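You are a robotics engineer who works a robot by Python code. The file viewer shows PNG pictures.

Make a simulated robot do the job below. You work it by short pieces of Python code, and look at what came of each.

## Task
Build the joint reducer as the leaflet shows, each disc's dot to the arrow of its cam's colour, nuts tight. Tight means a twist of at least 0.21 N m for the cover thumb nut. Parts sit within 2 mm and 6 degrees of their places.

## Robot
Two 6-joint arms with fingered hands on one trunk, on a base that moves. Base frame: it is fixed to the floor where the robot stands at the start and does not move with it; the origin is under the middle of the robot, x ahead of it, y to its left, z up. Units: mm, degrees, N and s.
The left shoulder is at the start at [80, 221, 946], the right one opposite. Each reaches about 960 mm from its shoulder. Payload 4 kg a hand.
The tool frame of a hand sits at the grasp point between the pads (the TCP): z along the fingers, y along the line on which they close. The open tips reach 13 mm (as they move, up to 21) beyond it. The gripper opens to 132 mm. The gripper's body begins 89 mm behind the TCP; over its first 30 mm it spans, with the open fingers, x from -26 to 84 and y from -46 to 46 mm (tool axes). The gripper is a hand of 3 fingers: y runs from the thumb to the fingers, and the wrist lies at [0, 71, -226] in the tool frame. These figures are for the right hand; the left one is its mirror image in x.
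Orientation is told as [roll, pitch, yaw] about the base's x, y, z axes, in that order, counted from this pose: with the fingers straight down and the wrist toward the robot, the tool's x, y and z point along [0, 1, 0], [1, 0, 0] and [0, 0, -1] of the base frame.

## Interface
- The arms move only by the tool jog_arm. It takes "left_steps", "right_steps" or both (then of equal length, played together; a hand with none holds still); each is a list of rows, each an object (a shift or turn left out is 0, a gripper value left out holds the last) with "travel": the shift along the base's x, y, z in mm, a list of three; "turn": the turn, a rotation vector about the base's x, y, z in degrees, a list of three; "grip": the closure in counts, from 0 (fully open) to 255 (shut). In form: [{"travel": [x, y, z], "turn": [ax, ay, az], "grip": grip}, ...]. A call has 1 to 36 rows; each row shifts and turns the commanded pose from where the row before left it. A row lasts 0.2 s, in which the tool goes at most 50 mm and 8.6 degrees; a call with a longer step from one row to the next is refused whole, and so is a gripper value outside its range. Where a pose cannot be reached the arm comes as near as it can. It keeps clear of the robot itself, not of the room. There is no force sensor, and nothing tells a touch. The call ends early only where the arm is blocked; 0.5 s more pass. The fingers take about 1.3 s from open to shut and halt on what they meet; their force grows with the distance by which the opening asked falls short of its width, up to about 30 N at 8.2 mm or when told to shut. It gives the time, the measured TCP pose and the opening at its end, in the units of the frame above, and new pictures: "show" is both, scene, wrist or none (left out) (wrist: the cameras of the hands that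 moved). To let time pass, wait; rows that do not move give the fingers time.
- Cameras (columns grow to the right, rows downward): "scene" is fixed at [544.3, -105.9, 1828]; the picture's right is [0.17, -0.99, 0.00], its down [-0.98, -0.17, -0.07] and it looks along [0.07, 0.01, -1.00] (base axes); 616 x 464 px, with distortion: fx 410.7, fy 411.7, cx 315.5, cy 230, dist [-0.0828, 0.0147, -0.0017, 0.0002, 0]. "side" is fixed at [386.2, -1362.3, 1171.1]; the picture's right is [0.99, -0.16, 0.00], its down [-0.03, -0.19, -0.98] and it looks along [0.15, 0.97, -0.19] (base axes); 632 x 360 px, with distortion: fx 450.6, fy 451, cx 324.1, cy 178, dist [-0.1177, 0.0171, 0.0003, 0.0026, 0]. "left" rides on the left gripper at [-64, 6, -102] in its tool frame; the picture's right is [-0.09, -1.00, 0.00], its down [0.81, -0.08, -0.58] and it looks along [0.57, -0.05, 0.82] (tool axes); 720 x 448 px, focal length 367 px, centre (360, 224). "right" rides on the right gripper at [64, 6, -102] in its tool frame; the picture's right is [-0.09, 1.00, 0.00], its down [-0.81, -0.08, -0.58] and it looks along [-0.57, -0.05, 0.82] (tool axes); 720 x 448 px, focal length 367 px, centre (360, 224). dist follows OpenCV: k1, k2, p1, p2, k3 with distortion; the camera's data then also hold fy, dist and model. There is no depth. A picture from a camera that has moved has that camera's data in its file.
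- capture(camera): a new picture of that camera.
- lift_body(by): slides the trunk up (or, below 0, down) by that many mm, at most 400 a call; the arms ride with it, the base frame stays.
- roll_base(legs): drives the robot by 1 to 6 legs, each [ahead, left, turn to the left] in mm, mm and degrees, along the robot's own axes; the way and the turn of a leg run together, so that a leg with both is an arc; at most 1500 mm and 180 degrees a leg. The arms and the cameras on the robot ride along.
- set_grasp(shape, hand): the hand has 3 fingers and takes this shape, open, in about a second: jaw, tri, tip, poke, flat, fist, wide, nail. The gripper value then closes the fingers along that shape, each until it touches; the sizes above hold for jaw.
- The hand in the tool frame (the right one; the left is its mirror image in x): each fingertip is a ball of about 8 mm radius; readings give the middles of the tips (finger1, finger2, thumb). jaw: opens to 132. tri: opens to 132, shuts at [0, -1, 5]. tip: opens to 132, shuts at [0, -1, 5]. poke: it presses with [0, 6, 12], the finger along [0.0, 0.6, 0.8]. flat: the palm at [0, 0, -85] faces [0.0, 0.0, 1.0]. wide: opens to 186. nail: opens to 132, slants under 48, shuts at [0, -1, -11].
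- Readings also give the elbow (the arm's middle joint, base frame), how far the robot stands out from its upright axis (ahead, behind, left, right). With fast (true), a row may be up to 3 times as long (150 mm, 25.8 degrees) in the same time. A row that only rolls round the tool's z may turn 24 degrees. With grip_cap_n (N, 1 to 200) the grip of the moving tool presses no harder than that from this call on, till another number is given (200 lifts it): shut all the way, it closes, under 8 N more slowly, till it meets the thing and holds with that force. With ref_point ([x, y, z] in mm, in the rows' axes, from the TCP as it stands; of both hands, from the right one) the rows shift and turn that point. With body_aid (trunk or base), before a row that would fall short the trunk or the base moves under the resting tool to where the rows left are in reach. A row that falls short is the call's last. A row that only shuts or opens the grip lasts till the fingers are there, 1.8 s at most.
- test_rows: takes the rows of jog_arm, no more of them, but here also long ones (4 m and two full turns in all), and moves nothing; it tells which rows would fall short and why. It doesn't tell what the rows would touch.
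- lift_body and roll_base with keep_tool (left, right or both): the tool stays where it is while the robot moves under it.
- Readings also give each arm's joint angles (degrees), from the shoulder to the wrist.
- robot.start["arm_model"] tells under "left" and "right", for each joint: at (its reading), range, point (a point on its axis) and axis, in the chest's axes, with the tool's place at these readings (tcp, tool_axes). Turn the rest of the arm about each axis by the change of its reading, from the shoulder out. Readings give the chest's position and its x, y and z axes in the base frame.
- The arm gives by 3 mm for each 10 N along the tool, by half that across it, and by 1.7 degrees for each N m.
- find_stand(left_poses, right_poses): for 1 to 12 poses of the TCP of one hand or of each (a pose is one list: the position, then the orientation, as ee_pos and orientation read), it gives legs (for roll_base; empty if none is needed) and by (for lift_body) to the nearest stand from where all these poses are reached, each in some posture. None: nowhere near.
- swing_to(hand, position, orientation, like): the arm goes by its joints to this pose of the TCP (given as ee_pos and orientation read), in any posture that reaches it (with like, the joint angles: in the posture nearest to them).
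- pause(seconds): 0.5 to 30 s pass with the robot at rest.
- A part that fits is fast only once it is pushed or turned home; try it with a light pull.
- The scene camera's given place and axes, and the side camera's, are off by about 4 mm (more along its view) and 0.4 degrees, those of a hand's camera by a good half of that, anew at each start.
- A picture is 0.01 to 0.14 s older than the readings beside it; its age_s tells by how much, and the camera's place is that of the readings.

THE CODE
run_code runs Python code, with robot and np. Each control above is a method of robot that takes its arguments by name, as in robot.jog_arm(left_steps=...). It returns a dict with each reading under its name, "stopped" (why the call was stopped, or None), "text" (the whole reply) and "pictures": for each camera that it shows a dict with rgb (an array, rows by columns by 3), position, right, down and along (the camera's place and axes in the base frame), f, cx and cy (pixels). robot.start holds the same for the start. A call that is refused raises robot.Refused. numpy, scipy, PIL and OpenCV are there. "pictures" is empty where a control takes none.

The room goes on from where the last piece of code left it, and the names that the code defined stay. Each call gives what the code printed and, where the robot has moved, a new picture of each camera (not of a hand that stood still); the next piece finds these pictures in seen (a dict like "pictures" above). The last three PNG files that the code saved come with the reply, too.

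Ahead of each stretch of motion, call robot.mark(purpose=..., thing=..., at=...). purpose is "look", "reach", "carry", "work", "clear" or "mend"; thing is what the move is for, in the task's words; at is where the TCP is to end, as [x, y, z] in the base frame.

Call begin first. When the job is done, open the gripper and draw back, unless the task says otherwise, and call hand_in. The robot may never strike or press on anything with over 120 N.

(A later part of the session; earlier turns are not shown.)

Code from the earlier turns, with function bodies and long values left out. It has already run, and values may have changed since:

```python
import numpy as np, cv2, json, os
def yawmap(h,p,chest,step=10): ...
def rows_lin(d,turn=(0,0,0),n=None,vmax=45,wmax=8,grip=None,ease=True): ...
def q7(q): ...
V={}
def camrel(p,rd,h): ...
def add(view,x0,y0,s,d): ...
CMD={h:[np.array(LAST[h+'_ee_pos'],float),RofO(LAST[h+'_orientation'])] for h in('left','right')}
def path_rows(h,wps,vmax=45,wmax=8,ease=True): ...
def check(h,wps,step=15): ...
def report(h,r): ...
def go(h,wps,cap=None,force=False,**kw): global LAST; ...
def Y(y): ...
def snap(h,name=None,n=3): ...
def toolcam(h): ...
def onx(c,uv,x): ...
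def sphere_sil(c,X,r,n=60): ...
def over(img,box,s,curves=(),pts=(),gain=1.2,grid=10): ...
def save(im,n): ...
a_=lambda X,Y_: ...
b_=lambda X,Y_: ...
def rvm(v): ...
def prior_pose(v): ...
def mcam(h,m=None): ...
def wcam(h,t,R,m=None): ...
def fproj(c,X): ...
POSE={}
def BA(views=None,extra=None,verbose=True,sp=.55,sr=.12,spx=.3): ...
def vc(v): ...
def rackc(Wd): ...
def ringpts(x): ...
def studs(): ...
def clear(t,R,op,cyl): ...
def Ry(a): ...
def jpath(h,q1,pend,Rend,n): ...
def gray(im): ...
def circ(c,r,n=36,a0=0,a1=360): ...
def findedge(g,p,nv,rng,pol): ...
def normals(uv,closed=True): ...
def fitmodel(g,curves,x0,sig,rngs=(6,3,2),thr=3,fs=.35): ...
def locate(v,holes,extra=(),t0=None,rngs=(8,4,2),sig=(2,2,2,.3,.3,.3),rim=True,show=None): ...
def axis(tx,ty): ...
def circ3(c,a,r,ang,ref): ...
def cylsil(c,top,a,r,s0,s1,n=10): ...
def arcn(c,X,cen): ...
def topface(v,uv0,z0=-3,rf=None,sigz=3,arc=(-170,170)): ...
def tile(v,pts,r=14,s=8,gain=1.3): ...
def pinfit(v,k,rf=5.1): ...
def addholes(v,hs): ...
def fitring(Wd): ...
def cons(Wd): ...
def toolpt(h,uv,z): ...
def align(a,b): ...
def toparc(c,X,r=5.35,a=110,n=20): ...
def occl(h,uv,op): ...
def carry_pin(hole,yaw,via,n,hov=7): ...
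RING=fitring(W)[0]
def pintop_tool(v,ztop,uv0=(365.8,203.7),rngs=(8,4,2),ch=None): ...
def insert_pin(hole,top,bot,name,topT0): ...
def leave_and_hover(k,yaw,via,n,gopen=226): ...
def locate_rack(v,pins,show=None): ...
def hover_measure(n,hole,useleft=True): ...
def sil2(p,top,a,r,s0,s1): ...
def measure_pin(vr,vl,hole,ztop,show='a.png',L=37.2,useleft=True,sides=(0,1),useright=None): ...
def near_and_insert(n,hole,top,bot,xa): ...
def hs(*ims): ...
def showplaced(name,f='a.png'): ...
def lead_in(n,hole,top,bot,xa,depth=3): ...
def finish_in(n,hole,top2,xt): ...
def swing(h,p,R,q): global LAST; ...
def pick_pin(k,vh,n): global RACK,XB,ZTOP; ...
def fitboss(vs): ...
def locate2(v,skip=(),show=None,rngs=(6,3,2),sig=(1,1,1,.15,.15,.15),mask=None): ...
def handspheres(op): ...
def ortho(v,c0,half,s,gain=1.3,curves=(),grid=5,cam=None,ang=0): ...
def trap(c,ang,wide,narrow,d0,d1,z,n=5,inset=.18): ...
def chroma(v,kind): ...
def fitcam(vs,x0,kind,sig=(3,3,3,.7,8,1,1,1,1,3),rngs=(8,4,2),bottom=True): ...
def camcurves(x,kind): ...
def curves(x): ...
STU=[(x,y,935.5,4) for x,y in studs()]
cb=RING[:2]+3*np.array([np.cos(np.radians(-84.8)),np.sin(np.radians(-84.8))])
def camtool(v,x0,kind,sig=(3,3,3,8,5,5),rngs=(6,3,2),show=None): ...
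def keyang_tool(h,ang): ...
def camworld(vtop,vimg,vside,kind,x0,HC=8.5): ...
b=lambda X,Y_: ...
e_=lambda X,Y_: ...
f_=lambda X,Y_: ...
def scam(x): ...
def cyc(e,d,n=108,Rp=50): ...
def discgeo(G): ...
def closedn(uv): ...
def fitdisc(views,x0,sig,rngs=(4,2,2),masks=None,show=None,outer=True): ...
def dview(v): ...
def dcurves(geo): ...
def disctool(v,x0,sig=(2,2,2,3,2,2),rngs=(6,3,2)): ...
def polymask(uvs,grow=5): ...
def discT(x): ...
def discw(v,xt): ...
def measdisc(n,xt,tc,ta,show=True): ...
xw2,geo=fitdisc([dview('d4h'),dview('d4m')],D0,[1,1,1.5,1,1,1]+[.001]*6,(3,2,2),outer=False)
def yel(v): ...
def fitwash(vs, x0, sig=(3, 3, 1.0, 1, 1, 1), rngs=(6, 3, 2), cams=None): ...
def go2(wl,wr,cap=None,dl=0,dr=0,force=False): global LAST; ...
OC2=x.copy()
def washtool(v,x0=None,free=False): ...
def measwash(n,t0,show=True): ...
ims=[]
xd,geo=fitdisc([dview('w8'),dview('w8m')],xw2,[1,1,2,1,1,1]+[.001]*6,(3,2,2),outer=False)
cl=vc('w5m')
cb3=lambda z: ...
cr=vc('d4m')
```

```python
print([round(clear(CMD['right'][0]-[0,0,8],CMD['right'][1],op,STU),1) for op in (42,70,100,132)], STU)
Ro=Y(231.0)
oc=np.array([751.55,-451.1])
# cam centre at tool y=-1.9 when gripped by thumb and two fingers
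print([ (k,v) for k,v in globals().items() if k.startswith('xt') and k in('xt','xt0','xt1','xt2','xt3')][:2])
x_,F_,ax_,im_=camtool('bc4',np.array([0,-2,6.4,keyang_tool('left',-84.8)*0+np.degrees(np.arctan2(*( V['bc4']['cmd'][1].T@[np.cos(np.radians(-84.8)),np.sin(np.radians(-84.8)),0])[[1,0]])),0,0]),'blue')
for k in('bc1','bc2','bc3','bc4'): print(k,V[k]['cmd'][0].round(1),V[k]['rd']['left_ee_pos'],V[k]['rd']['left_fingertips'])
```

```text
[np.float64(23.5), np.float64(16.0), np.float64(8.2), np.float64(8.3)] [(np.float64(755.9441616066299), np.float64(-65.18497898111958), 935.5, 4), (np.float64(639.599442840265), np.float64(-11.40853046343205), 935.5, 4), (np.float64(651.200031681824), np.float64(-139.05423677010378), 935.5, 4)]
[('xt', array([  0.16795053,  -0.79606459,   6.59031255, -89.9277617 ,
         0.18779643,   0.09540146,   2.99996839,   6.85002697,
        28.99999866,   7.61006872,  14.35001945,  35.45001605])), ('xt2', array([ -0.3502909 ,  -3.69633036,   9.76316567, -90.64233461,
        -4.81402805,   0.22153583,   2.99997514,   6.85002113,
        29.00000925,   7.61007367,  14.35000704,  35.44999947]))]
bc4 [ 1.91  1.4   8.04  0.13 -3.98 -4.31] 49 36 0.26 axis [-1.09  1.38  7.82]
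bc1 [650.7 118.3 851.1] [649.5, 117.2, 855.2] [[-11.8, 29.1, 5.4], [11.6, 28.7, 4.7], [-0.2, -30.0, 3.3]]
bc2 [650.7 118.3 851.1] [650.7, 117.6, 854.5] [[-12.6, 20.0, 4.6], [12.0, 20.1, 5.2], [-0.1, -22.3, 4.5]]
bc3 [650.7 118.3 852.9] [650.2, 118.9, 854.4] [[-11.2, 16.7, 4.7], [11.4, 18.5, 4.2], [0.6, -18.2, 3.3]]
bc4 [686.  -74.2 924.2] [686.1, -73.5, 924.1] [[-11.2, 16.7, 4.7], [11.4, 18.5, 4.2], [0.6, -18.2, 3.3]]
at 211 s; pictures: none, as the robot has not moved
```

```python
tg=np.r_[oc,880.]+np.array([0.5,-0.5,0])
p0=CMD['right'][0]
wps=[(p0+[8,-40,10],Y(221),150,30),(np.array([744,-410,925.]),Ro,172),(np.r_[tg[:2],900],Ro,172,35),(tg,Ro,172,20)]
print(check('right',wps))
robot.mark(purpose='reach',thing='orange cam',at=[float(a) for a in tg])
r=robot.set_grasp(shape='jaw',hand='right')
r=go('right',wps)
snap('right','o0'); POSE['o0']=prior_pose(V['o0']); print(POSE['o0'][0])
x=fitcam(['o0'],OC2,'orange',sig=(3,3,3,.01,8,.01,.01,.01,.01,3)); OC3=x.copy()
c=vc('o0'); u=fproj(c,x[:3])[0].astype(int)
save(over(V['o0']['rgb'],(u[0]-60,u[1]-60,u[0]+60,u[1]+60),6,[fproj(c,k) for k in camcurves(x,'orange')],grid=20),'a.png')
```

```text
(np.float64(22.4), np.float64(0.0), array([ 30.,  35.,  41.,  41., -74.,  88.]))
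right t 215.1 stopped None pos [750.7, -452.5, 879.5] ori [0.2, -0.3, -128.8] d [-1.3 -0.9 -0.5] [-0.36  0.03  0.2 ] open 44.0 tips [[11.1, 29.9, 5.1], [-12.5, 30.1, 5.0], [0.7, -30.5, 3.2]]
[ 749.9149317  -452.98696823  878.76638413]
orange [ 750.56 -451.88  848.67   13.79 -128.69   13.63    6.53    4.44    5.25
  848.36] 68 67 0.15
at 215 s; pictures: scene, right, side, a.png
```

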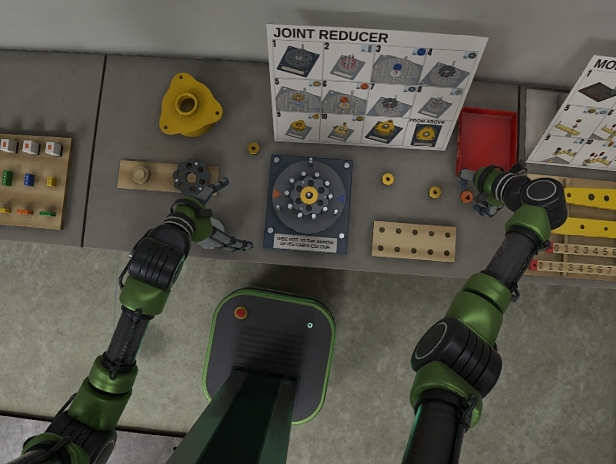

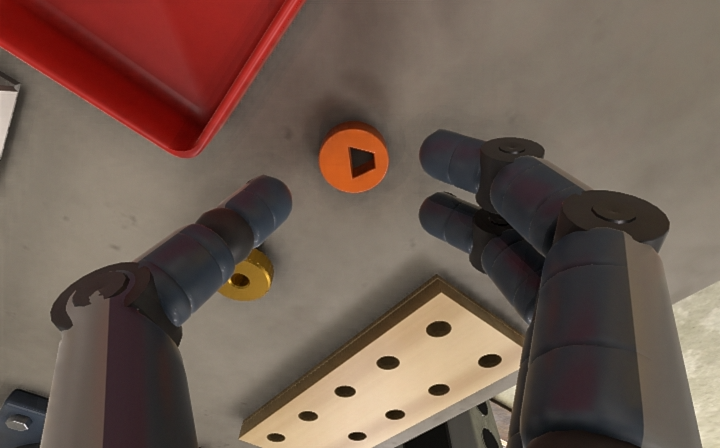

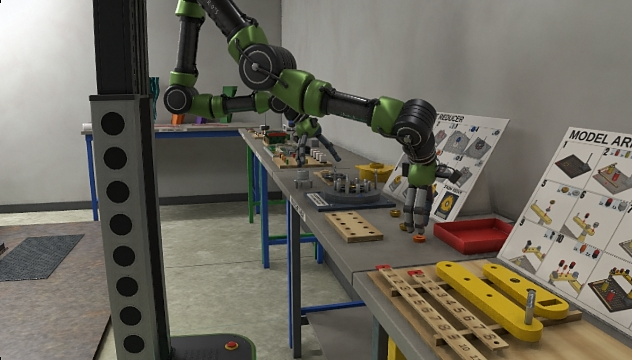

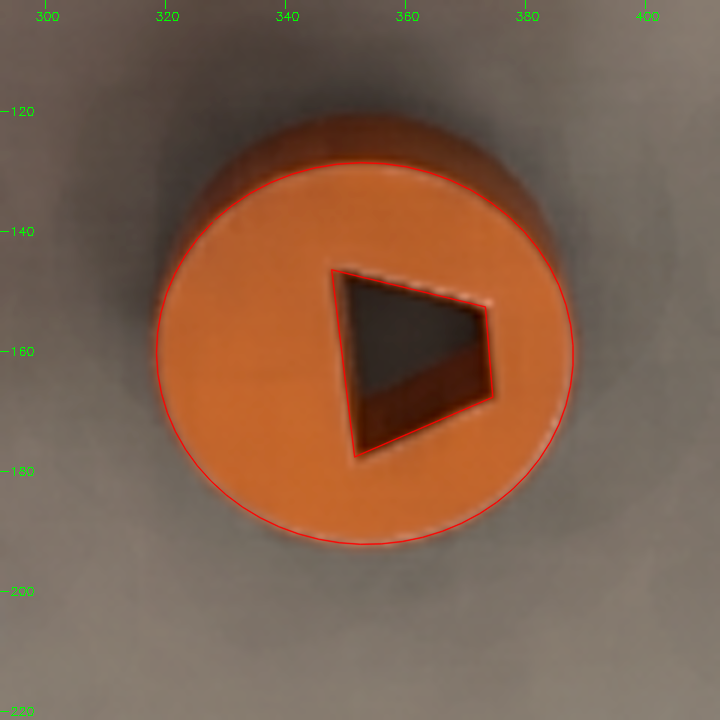

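```python
p=CMD['right'][0]+[1.3,1.6,-24.0]
robot.mark(purpose='reach',thing='orange cam',at=[float(a) for a in p])
r=go('right',[(p,Ro,178,10)])
snap('right','o1'); ka=keyang_tool('right',-128.7); print(ka)
xo,F_,ax_,im=camtool('o1',np.array([0,1,6.2,ka,0,0]),'orange',sig=(3,3,3,8,.1,.1)); save(im,'a.png')
```

```text
right t 216.4 stopped None pos [754.5, -448.6, 855.1] ori [0.2, -0.3, -128.8] d [ 1.2  1.4 -0.9] [-0.36  0.03  0.2 ] open 39.4 tips [[11.6, 27.4, 4.9], [-12.4, 27.1, 5.3], [-0.1, -29.1, 4.0]]
89.69999999999996
o1 [-1.420e+00  1.880e+00  6.590e+00  8.928e+01  1.000e-02 -1.000e-02] 63 63 0.22 axis [-1.38  4.88  6.59]
at 216 s; pictures: scene, right, side, a.png
```

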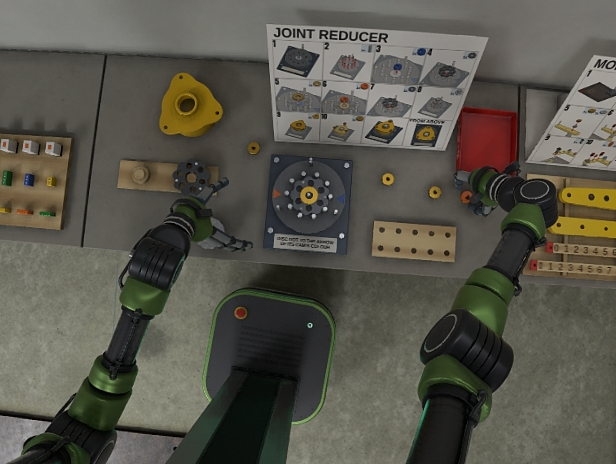

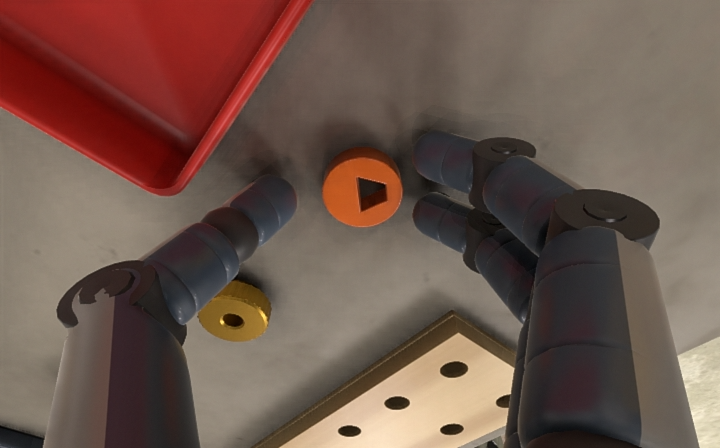

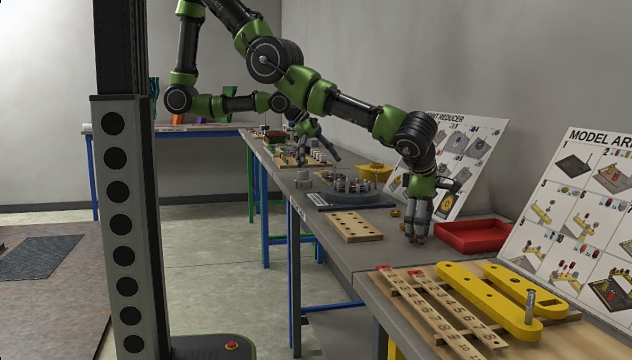

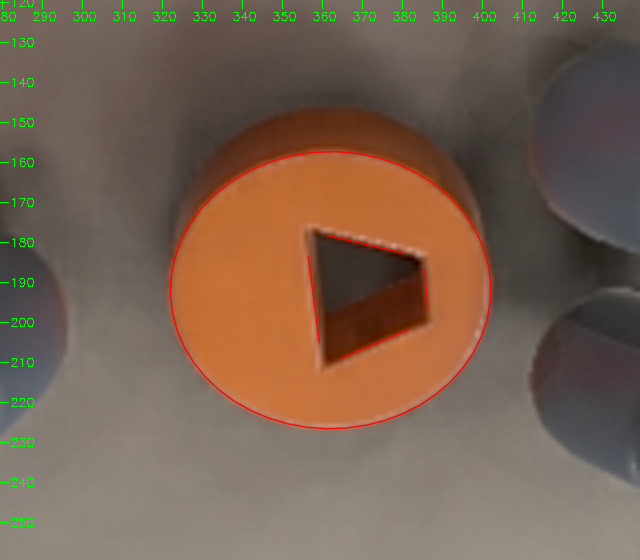

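```python
p=CMD['right'][0]+[-0.9,0.4,-0.6]
r=go('right',[(p,Ro,178),(p,Ro,178),(p,Ro,255)],cap=7)
snap('right','o2'); print(V['o2']['rd']['right_fingertips'],V['o2']['rd']['right_opening'])
xo,F_,ax_,im=camtool('o2',np.array([0,1.4,6.2,ka,0,0]),'orange',sig=(3,3,3,8,2,2)); save(im,'a.png')
```

```text
right t 219.3 stopped None pos [752.3, -449.3, 856.4] ori [0.2, -0.3, -128.8] d [-0.1  0.3  1. ] [-0.36  0.03  0.2 ] open 20.8 tips [[11.9, 18.0, 4.2], [-12.8, 18.2, 5.0], [-0.2, -17.5, 3.7]]
[[11.9, 18.0, 4.2], [-12.8, 18.2, 5.0], [-0.2, -17.5, 3.7]] 20.8
o2 [-0.1   1.34  6.41 89.82  0.64 -1.16] 56 51 0.22 axis [-0.09  4.34  6.44]
at 219 s; pictures: scene, right, side, a.png
```

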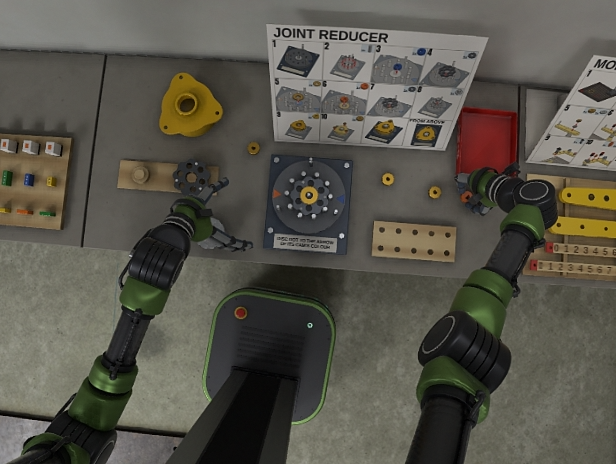

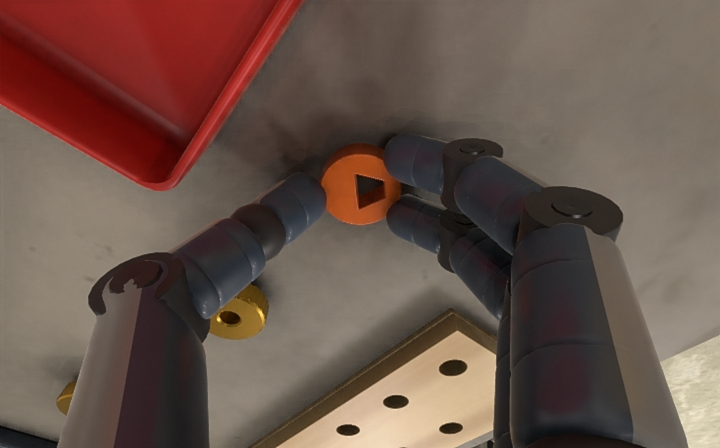

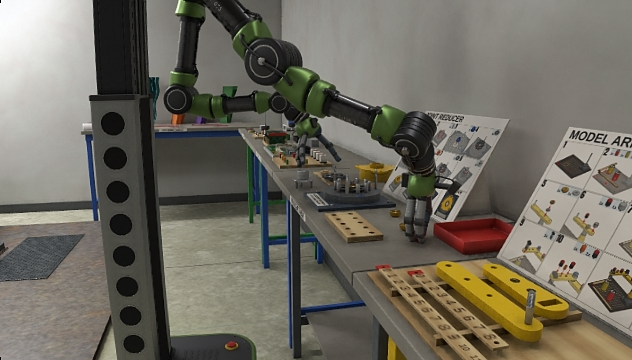

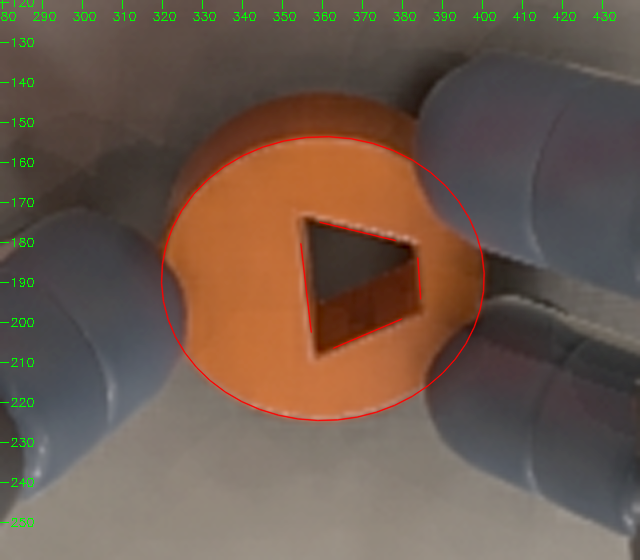

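```python
Ro2=Y(275.0); off=Ro2@ax_; tg=np.r_[RING[:2]-off[:2],925.]-np.array([-1.7,0.3,0]); print(tg)
p0=CMD['right'][0]
wps=[(p0+[0,0,12],None,None,6),(p0+[-6,14,50],None,None,20),(np.array([715,-310,962.]),Y(246),None,40),(np.r_[tg[:2]+[3,-40],968],Y(272),None,42),(np.r_[tg[:2],955],Ro2,None,25),(tg,Ro2,None,13)]
print(check('right',wps))
robot.mark(purpose='carry',thing='orange cam',at=[float(a) for a in tg])
r=go('right',wps,cap=7)
snap('right','o3'); snap('left','o3m')
xo,F_,ax_,im=camtool('o3',xo,'orange',sig=(3,3,3,8,3,3)); save(im,'a.png'); save(over(V['o3m']['rgb'],(260,180,440,320),5,gain=1.5,grid=20),'b.png')
```

```text
[683.65855433 -67.85262728 925.        ]
(np.float64(17.6), np.float64(0.0), array([-10.,  15.,  80.,  40., -91.,  97.]))
right t 224.3 stopped None pos [682.3, -66.6, 924.5] ori [-0.2, 0.2, -85.0] d [-1.4  1.3 -0.5] [0.18 0.22 0.  ] open 20.4 tips [[11.9, 18.0, 4.2], [-12.8, 18.2, 5.0], [-0.2, -17.5, 3.7]]
o3 [-0.77  0.93  7.78 89.34 -0.15 -0.93] 42 34 0.25 axis [-0.74  3.93  7.78]
at 224 s; pictures: scene, right, side, a.png, b.png
```

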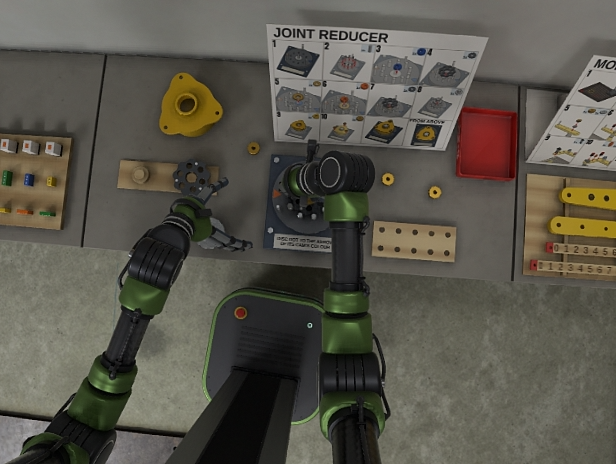

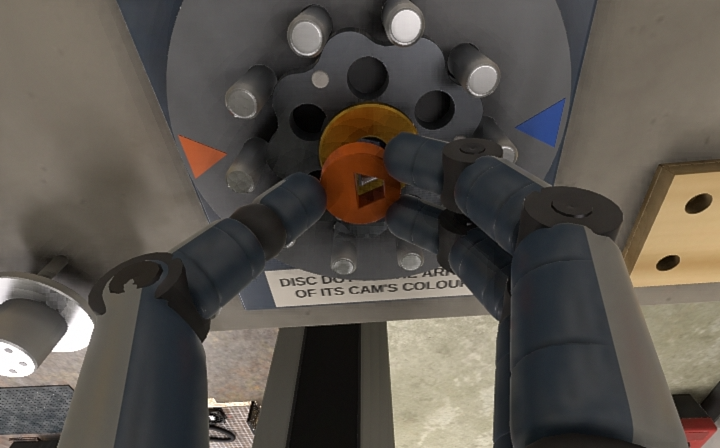

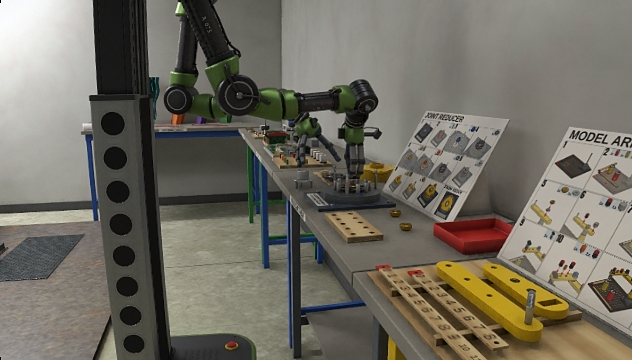

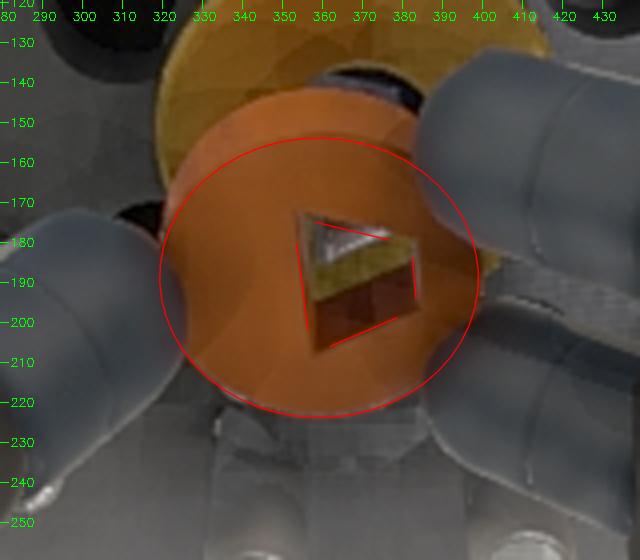

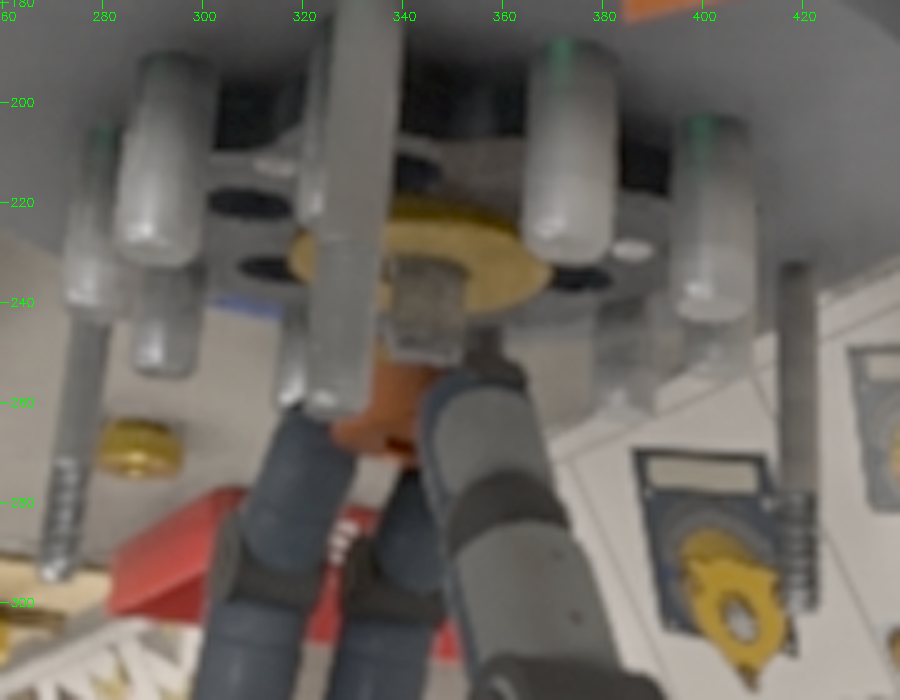

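```python
AXO=np.array([-0.1,4.2,6.9]); 
def measoc(v):
    m=mcam('right'); cm=fproj(m,np.r_[circ([0,1.2,6.9],14,20),circ([0,1.2,16],14,20)])
    locate2(v,mask=polymask([cm],4),sig=(1.5,1.5,1.5,.2,.2,.2))
    t,R=POSE[v]; b=t+R@(AXO+[0,0,9]); d=R@[np.cos(np.radians(89.8)),np.sin(np.radians(89.8)),0]
    print('hole bottom',b.round(2),'err',(b[:2]-RING[:2]).round(2),'key err',round((np.degrees(np.arctan2(d[1],d[0]))-RING[4]+180)%360-180,2),'tcp',t.round(2)); return b
b=measoc('o3')
cr=vc('o3'); cl=vc('w8m'); t,R=POSE['o3']
sh=trap(RING[:3],RING[4],11,4.5,3.5,4.3,905.2,inset=0)
cc=circ([-0.1,1.2,6.9],13.86,60,0,359)
save(hs(over(V['o3']['rgb'],(310,130,420,240),6,[fproj(cr,e) for e in sh],gain=1.8,grid=20),over(V['o3m']['rgb'],(310,230,380,290),10,[fproj(cl,cc@R.T+t),fproj(cl,(cc+[0,0,9])@R.T+t)]+[fproj(cl,e) for e in sh],gain=1.6,grid=20)),'a.png')
```

```text
o3 dpose [ 0.92 -0.65 -0.58  0.35  0.06 -0.12] {'n': 155, 'inl': 97} 0.26 vs cmd [-1.06 -0.49  0.05]
hole bottom [682.79 -72.37 909.11] err [ 0.54 -0.49] key err -0.1 tcp [682.59 -68.34 925.05]
at 224 s; pictures: a.png
```

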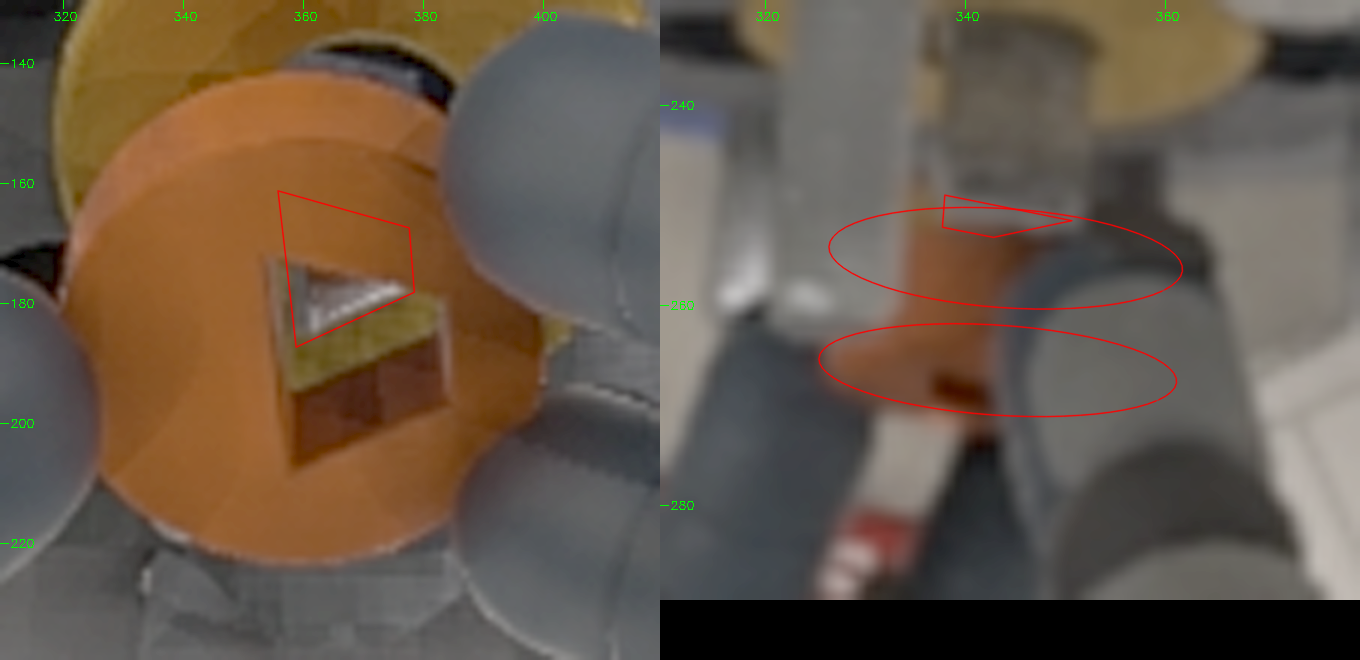

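```python
p=CMD['right'][0]+[-0.3,0.3,-4.5]
robot.mark(purpose='carry',thing='orange cam',at=[float(a) for a in p-[0,0,15]])
r=go('right',[(p,Ro2,None,2)],cap=7)
snap('right','o4'); snap('left','o4m'); b=measoc('o4')
cr=vc('o4'); t,R=POSE['o4']
save(hs(over(V['o4']['rgb'],(310,130,420,240),6,[fproj(cr,e) for e in sh],gain=1.8,grid=20),over(V['o4m']['rgb'],(310,225,380,285),10,[fproj(cl,cc@R.T+t),fproj(cl,(cc+[0,0,9])@R.T+t)],gain=1.6,grid=20)),'a.png')
```

```text
right t 225.4 stopped None pos [683.2, -68.7, 921.0] ori [-0.2, 0.2, -85.0] d [-0.2 -1.1  0.5] [0.18 0.22 0.  ] open 20.4 tips [[11.9, 18.0, 4.2], [-12.8, 18.2, 5.0], [-0.6, -18.9, 3.9]]
o4 dpose [ 0.54 -0.74 -0.37  0.46  0.12  0.04] {'n': 162, 'inl': 103} 0.24 vs cmd [-0.52 -1.83  0.27]
hole bottom [683.03 -73.37 904.81] err [ 0.78 -1.49] key err 0.08 tcp [682.84 -69.38 920.77]
at 225 s; pictures: scene, right, side, a.png
```

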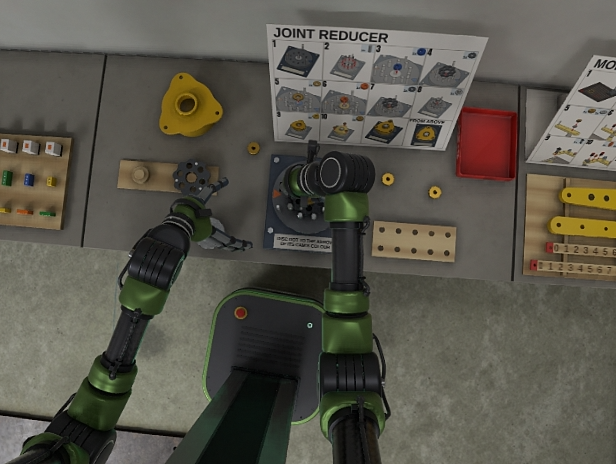

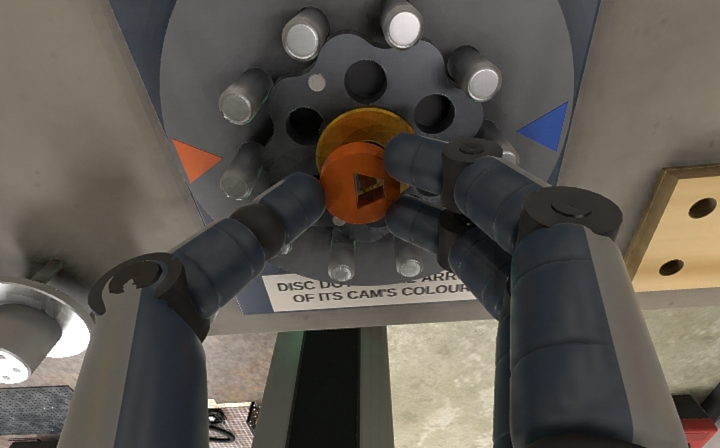

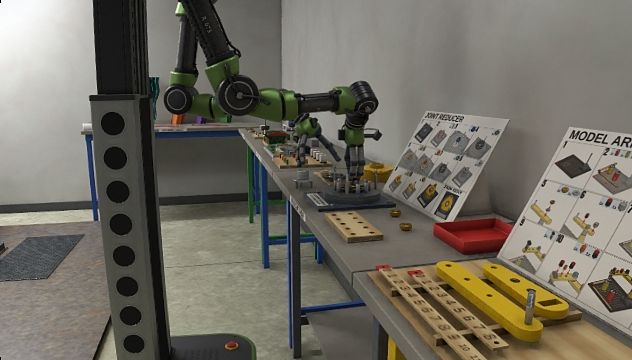

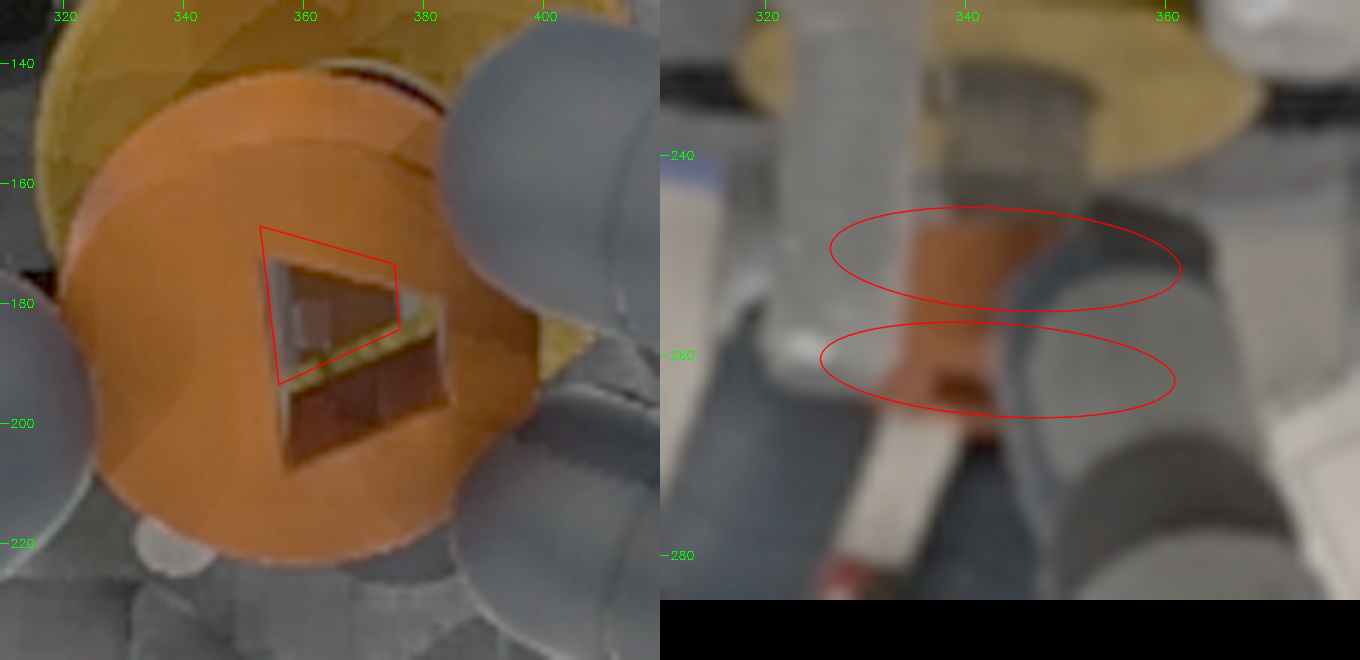

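```python
p=CMD['right'][0]+[-0.5,1.2,0]
r=go('right',[(p,Ro2,None,2),(p-[0,0,3],Ro2,None,1.5)],cap=7)
snap('right','o5'); snap('left','o5m'); b=measoc('o5')
cr=vc('o5'); t,R=POSE['o5']
save(hs(over(V['o5']['rgb'],(310,130,420,240),6,[fproj(cr,e) for e in sh],gain=1.8,grid=20),over(V['o5m']['rgb'],(310,225,380,285),10,[fproj(cl,cc@R.T+t),fproj(cl,(cc+[0,0,9])@R.T+t)],gain=1.6,grid=20)),'a.png')
```

```text
right t 226.3 stopped None pos [682.6, -65.0, 918.6] ori [-0.2, 0.2, -85.0] d [-0.3  1.4  1.1] [0.18 0.22 0.  ] open 20.4 tips [[11.9, 18.0, 4.2], [-12.0, 16.2, 4.9], [-0.6, -18.9, 3.9]]
o5 dpose [ 0.32 -1.34  0.82  0.39  0.07 -0.06] {'n': 152, 'inl': 100} 0.23 vs cmd [-0.1  -0.89  1.89]
hole bottom [682.96 -71.28 903.45] err [0.71 0.61] key err -0.08 tcp [682.76 -67.25 919.39]
at 226 s; pictures: scene, side, a.png
```

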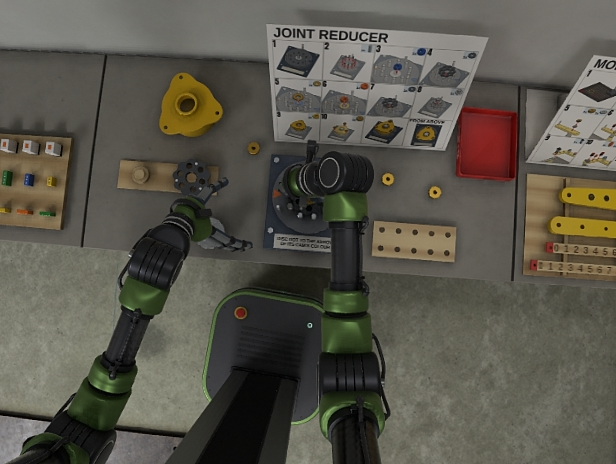

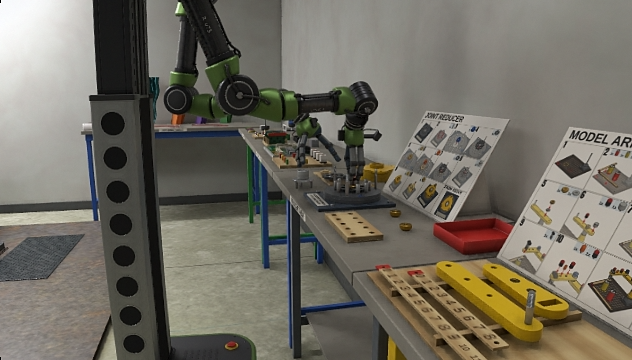

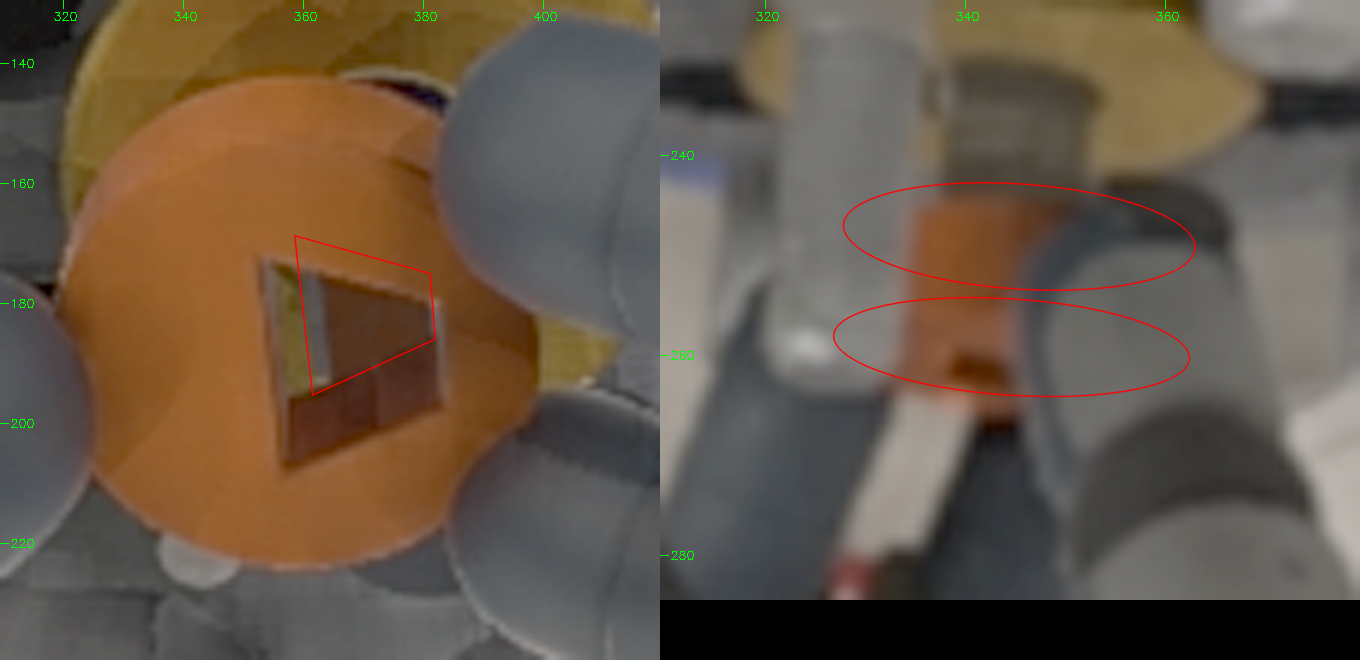

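```python
p=CMD['right'][0]+[-0.8,-0.6,0]
r=go('right',[(p,Ro2,None,2),(p-[0,0,2.5],Ro2,None,1.3)],cap=7)
snap('right','o6'); snap('left','o6m'); b=measoc('o6')
cr=vc('o6'); t,R=POSE['o6']
save(hs(over(V['o6']['rgb'],(310,130,420,240),6,[fproj(cr,e) for e in sh],gain=1.8,grid=20),over(V['o6m']['rgb'],(310,225,380,285),10,[fproj(cl,cc@R.T+t),fproj(cl,(cc+[0,0,9])@R.T+t)],gain=1.6,grid=20)),'a.png')
```

```text
right t 227.4 stopped None pos [681.1, -68.0, 915.7] ori [-0.2, 0.2, -85.0] d [-1.  -1.   0.7] [0.18 0.22 0.  ] open 18.2 tips [[12.0, 14.7, 3.5], [-12.2, 15.3, 3.2], [-0.4, -14.6, 1.8]]
o6 dpose [-0.24 -0.46 -0.13  0.3   0.02 -0.15] {'n': 147, 'inl': 97} 0.23 vs cmd [-0.81 -1.72  0.12]
hole bottom [681.45 -72.72 899.18] err [-0.8  -0.84] key err -0.14 tcp [681.25 -68.67 915.12]
at 227 s; pictures: scene, right, side, a.png
```

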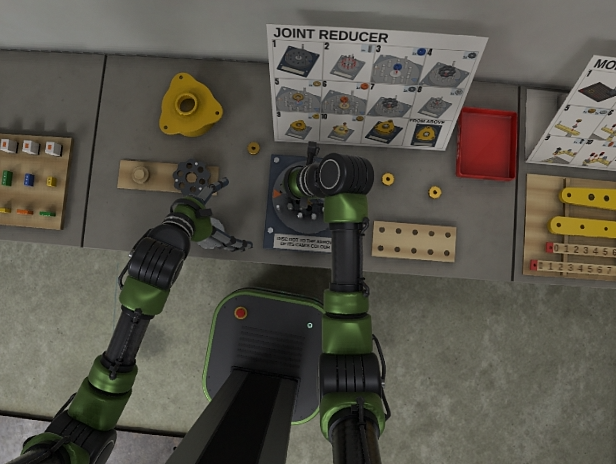

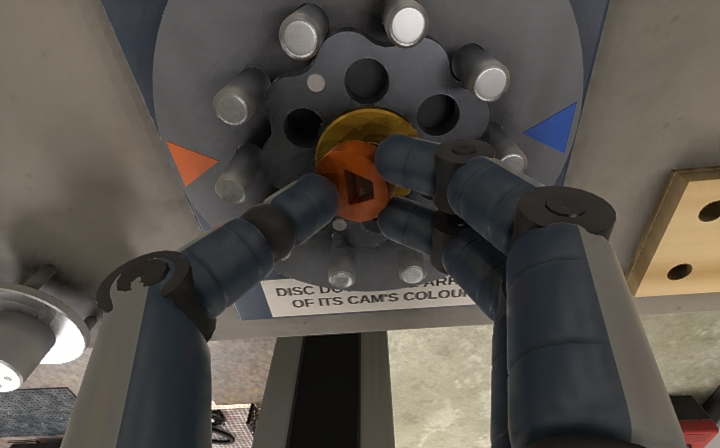

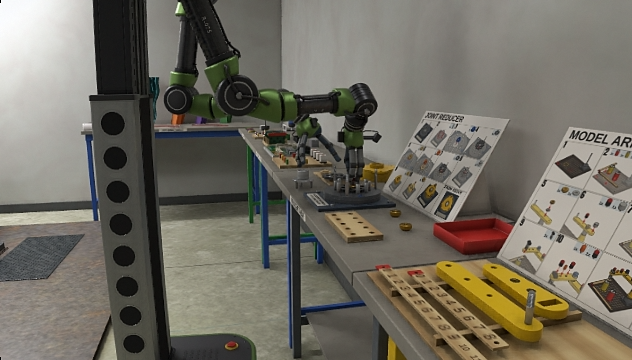

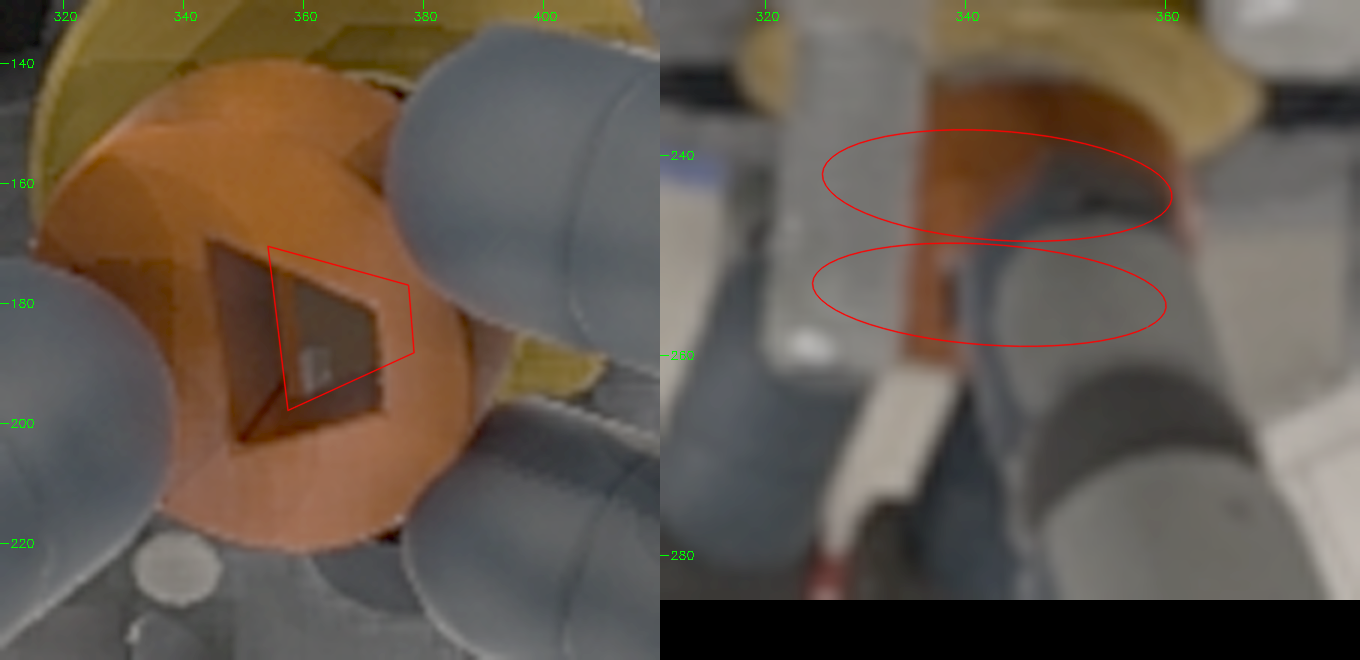

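```python
m=mcam('right')
def camgeo(x):
    F=rvm([x[4],x[5],0])@rvm([0,0,x[3]]); ax=np.array([3.,0,0])
    u=np.array([[-4.45,13.75/2],[-4.45,-13.75/2],[5.3,-6.35/2],[5.3,6.35/2]]); top=np.c_[u,np.zeros(4)]+ax
    T=lambda X:X@F.T+x[:3]
    return F,T(circ([0,0,0],13.86,72,0,359)),T(circ([0,0,9.],13.86,72,0,359)),T(top),T(top+[0,0,9.])
# hand-picked points: hole corners (top), and rim points
cor=np.array([[349.2,204.3],[343.7,169.0],[372.6,180.0],[373.2,197.8]])
rimT=np.array([[316.5,168],[325,156.5],[338,150.3],[352,151],[365,156.5],[386,182],[388.2,195],[376,216],[360,221.5],[345,219.5]])
rimB=np.array([[340,141.5],[355,139],[368,142.3],[395.3,188]])
def res(x,order):
    F,ct,cb_,ht,hb=camgeo(x); r=[(fproj(m,ht)[order]-cor).ravel()]
    for P,C in((rimT,ct),(rimB,cb_)):
        uv=fproj(m,C); seg=np.linspace(0,1,8)[:,None,None]; uv=(uv[None,:-1]*(1-seg)+uv[None,1:]*seg).reshape(-1,2)
        r.append(np.linalg.norm(P[:,None]-uv[None],axis=2).min(1))
    return np.concatenate(r)
from scipy.optimize import least_squares
best=None
for order in([0,1,2,3],[1,0,3,2]):
    for tx in(-20,20):
        s=least_squares(res,[0,0,7,90,tx,0],args=(order,),loss='soft_l1'); 
        if best is None or s.cost<best.cost: best=s
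xo6=best.x; print(xo6.round(2),best.cost)
F,ct,cb_,ht,hb=camgeo(xo6); cl_=lambda X:np.r_[X,X[:1]]
t,R=POSE['o6']; print('hole top',(ht@R.T+t-np.r_[RING[:2],905.2]).round(1).tolist(),'\nhole bottom',(hb@R.T+t-np.r_[RING[:2],905.2]).round(1).tolist(),'\nnormal',(R@F[:,2]).round(3))
print('tips',((np.array(V['o6']['rd']['right_fingertips'])-xo6[:3])@F).round(1))
save(hs(over(V['o6']['rgb'],(300,125,420,240),7,[fproj(m,c) for c in(ct,cb_,cl_(ht),cl_(hb))],gain=1.8,grid=20),over(V['o6m']['rgb'],(310,220,380,280),10,[fproj(cl,c@R.T+t) for c in (ct,cb_)],gain=1.6,grid=20)),'a.png')
save(over(V['o6']['rgb'],(320,150,400,220),12,gain=2.3,grid=10),'b.png')
```

```text
[  0.94  -2.08   7.79  88.25 -20.98  -1.46] 2.88057442233282
hole top [[-7.3, 6.0, 1.9], [6.4, 7.5, 1.4], [3.8, -1.9, 4.9], [-2.5, -2.6, 5.2]] 
hole bottom [[-7.2, 2.9, -6.5], [6.4, 4.4, -7.0], [3.9, -5.1, -3.5], [-2.4, -5.8, -3.3]] 
normal [ 0.002 -0.351 -0.937]
tips [[ 17.6 -10.5   1.7]
 [ 17.4  13.7   2.3]
 [ -9.6   1.3 -10. ]]
at 227 s; pictures: a.png, b.png
```

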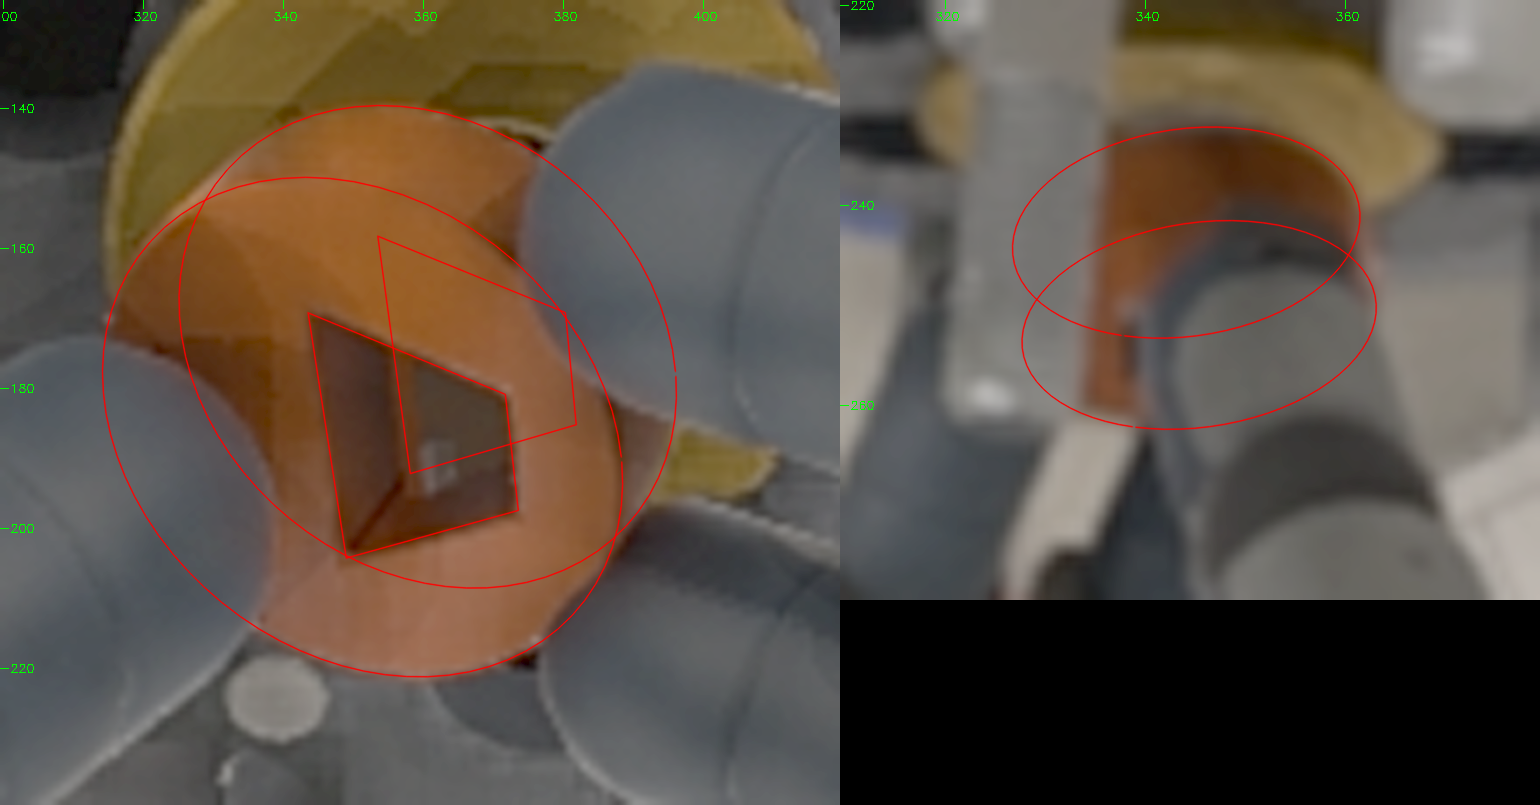

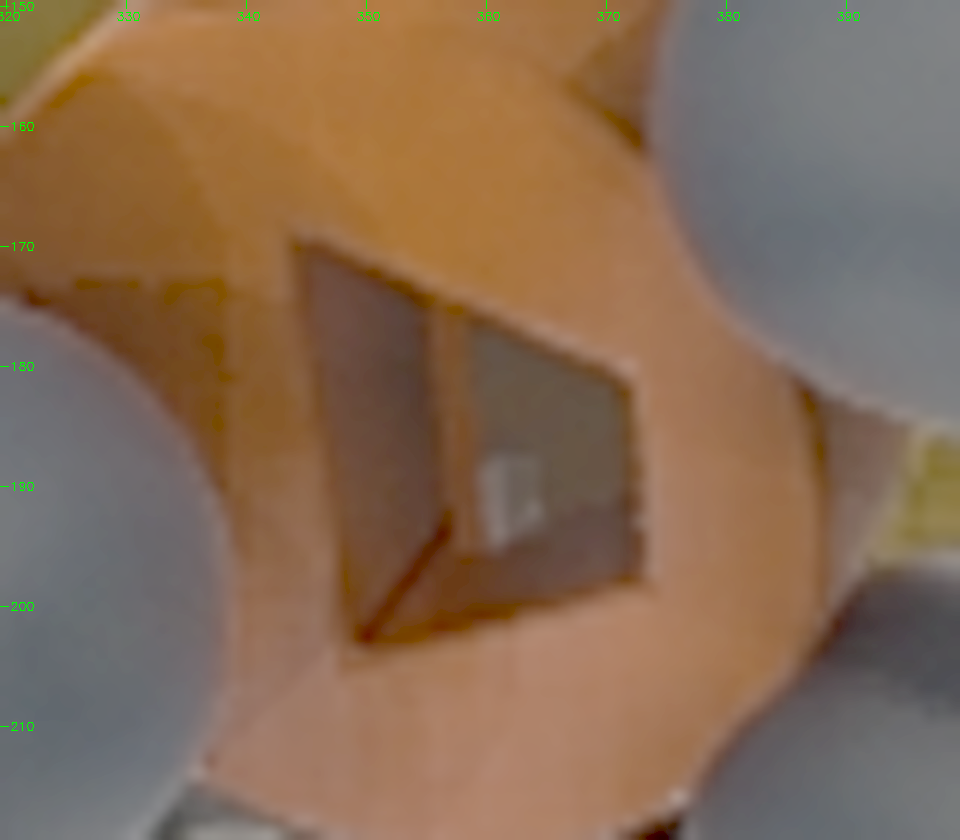

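```python
p=CMD['right'][0]
robot.mark(purpose='mend',thing='orange cam',at=[float(a) for a in p])
r=go('right',[(p,Ro2,190)])
snap('right','o7'); snap('left','o7m')
save(hs(over(V['o7']['rgb'],(290,110,440,240),6,gain=1.8,grid=20),over(V['o7m']['rgb'],(305,210,385,280),9,gain=1.6,grid=20)),'a.png')
```

```text
right t 228.7 stopped None pos [681.6, -66.1, 916.0] ori [-0.2, 0.2, -85.0] d [-0.5  0.9  1. ] [0.18 0.22 0.  ] open 34.0 tips [[13.1, 24.2, 5.0], [-12.0, 23.6, 5.8], [0.5, -24.8, 3.5]]
at 229 s; pictures: scene, right, side, a.png
```

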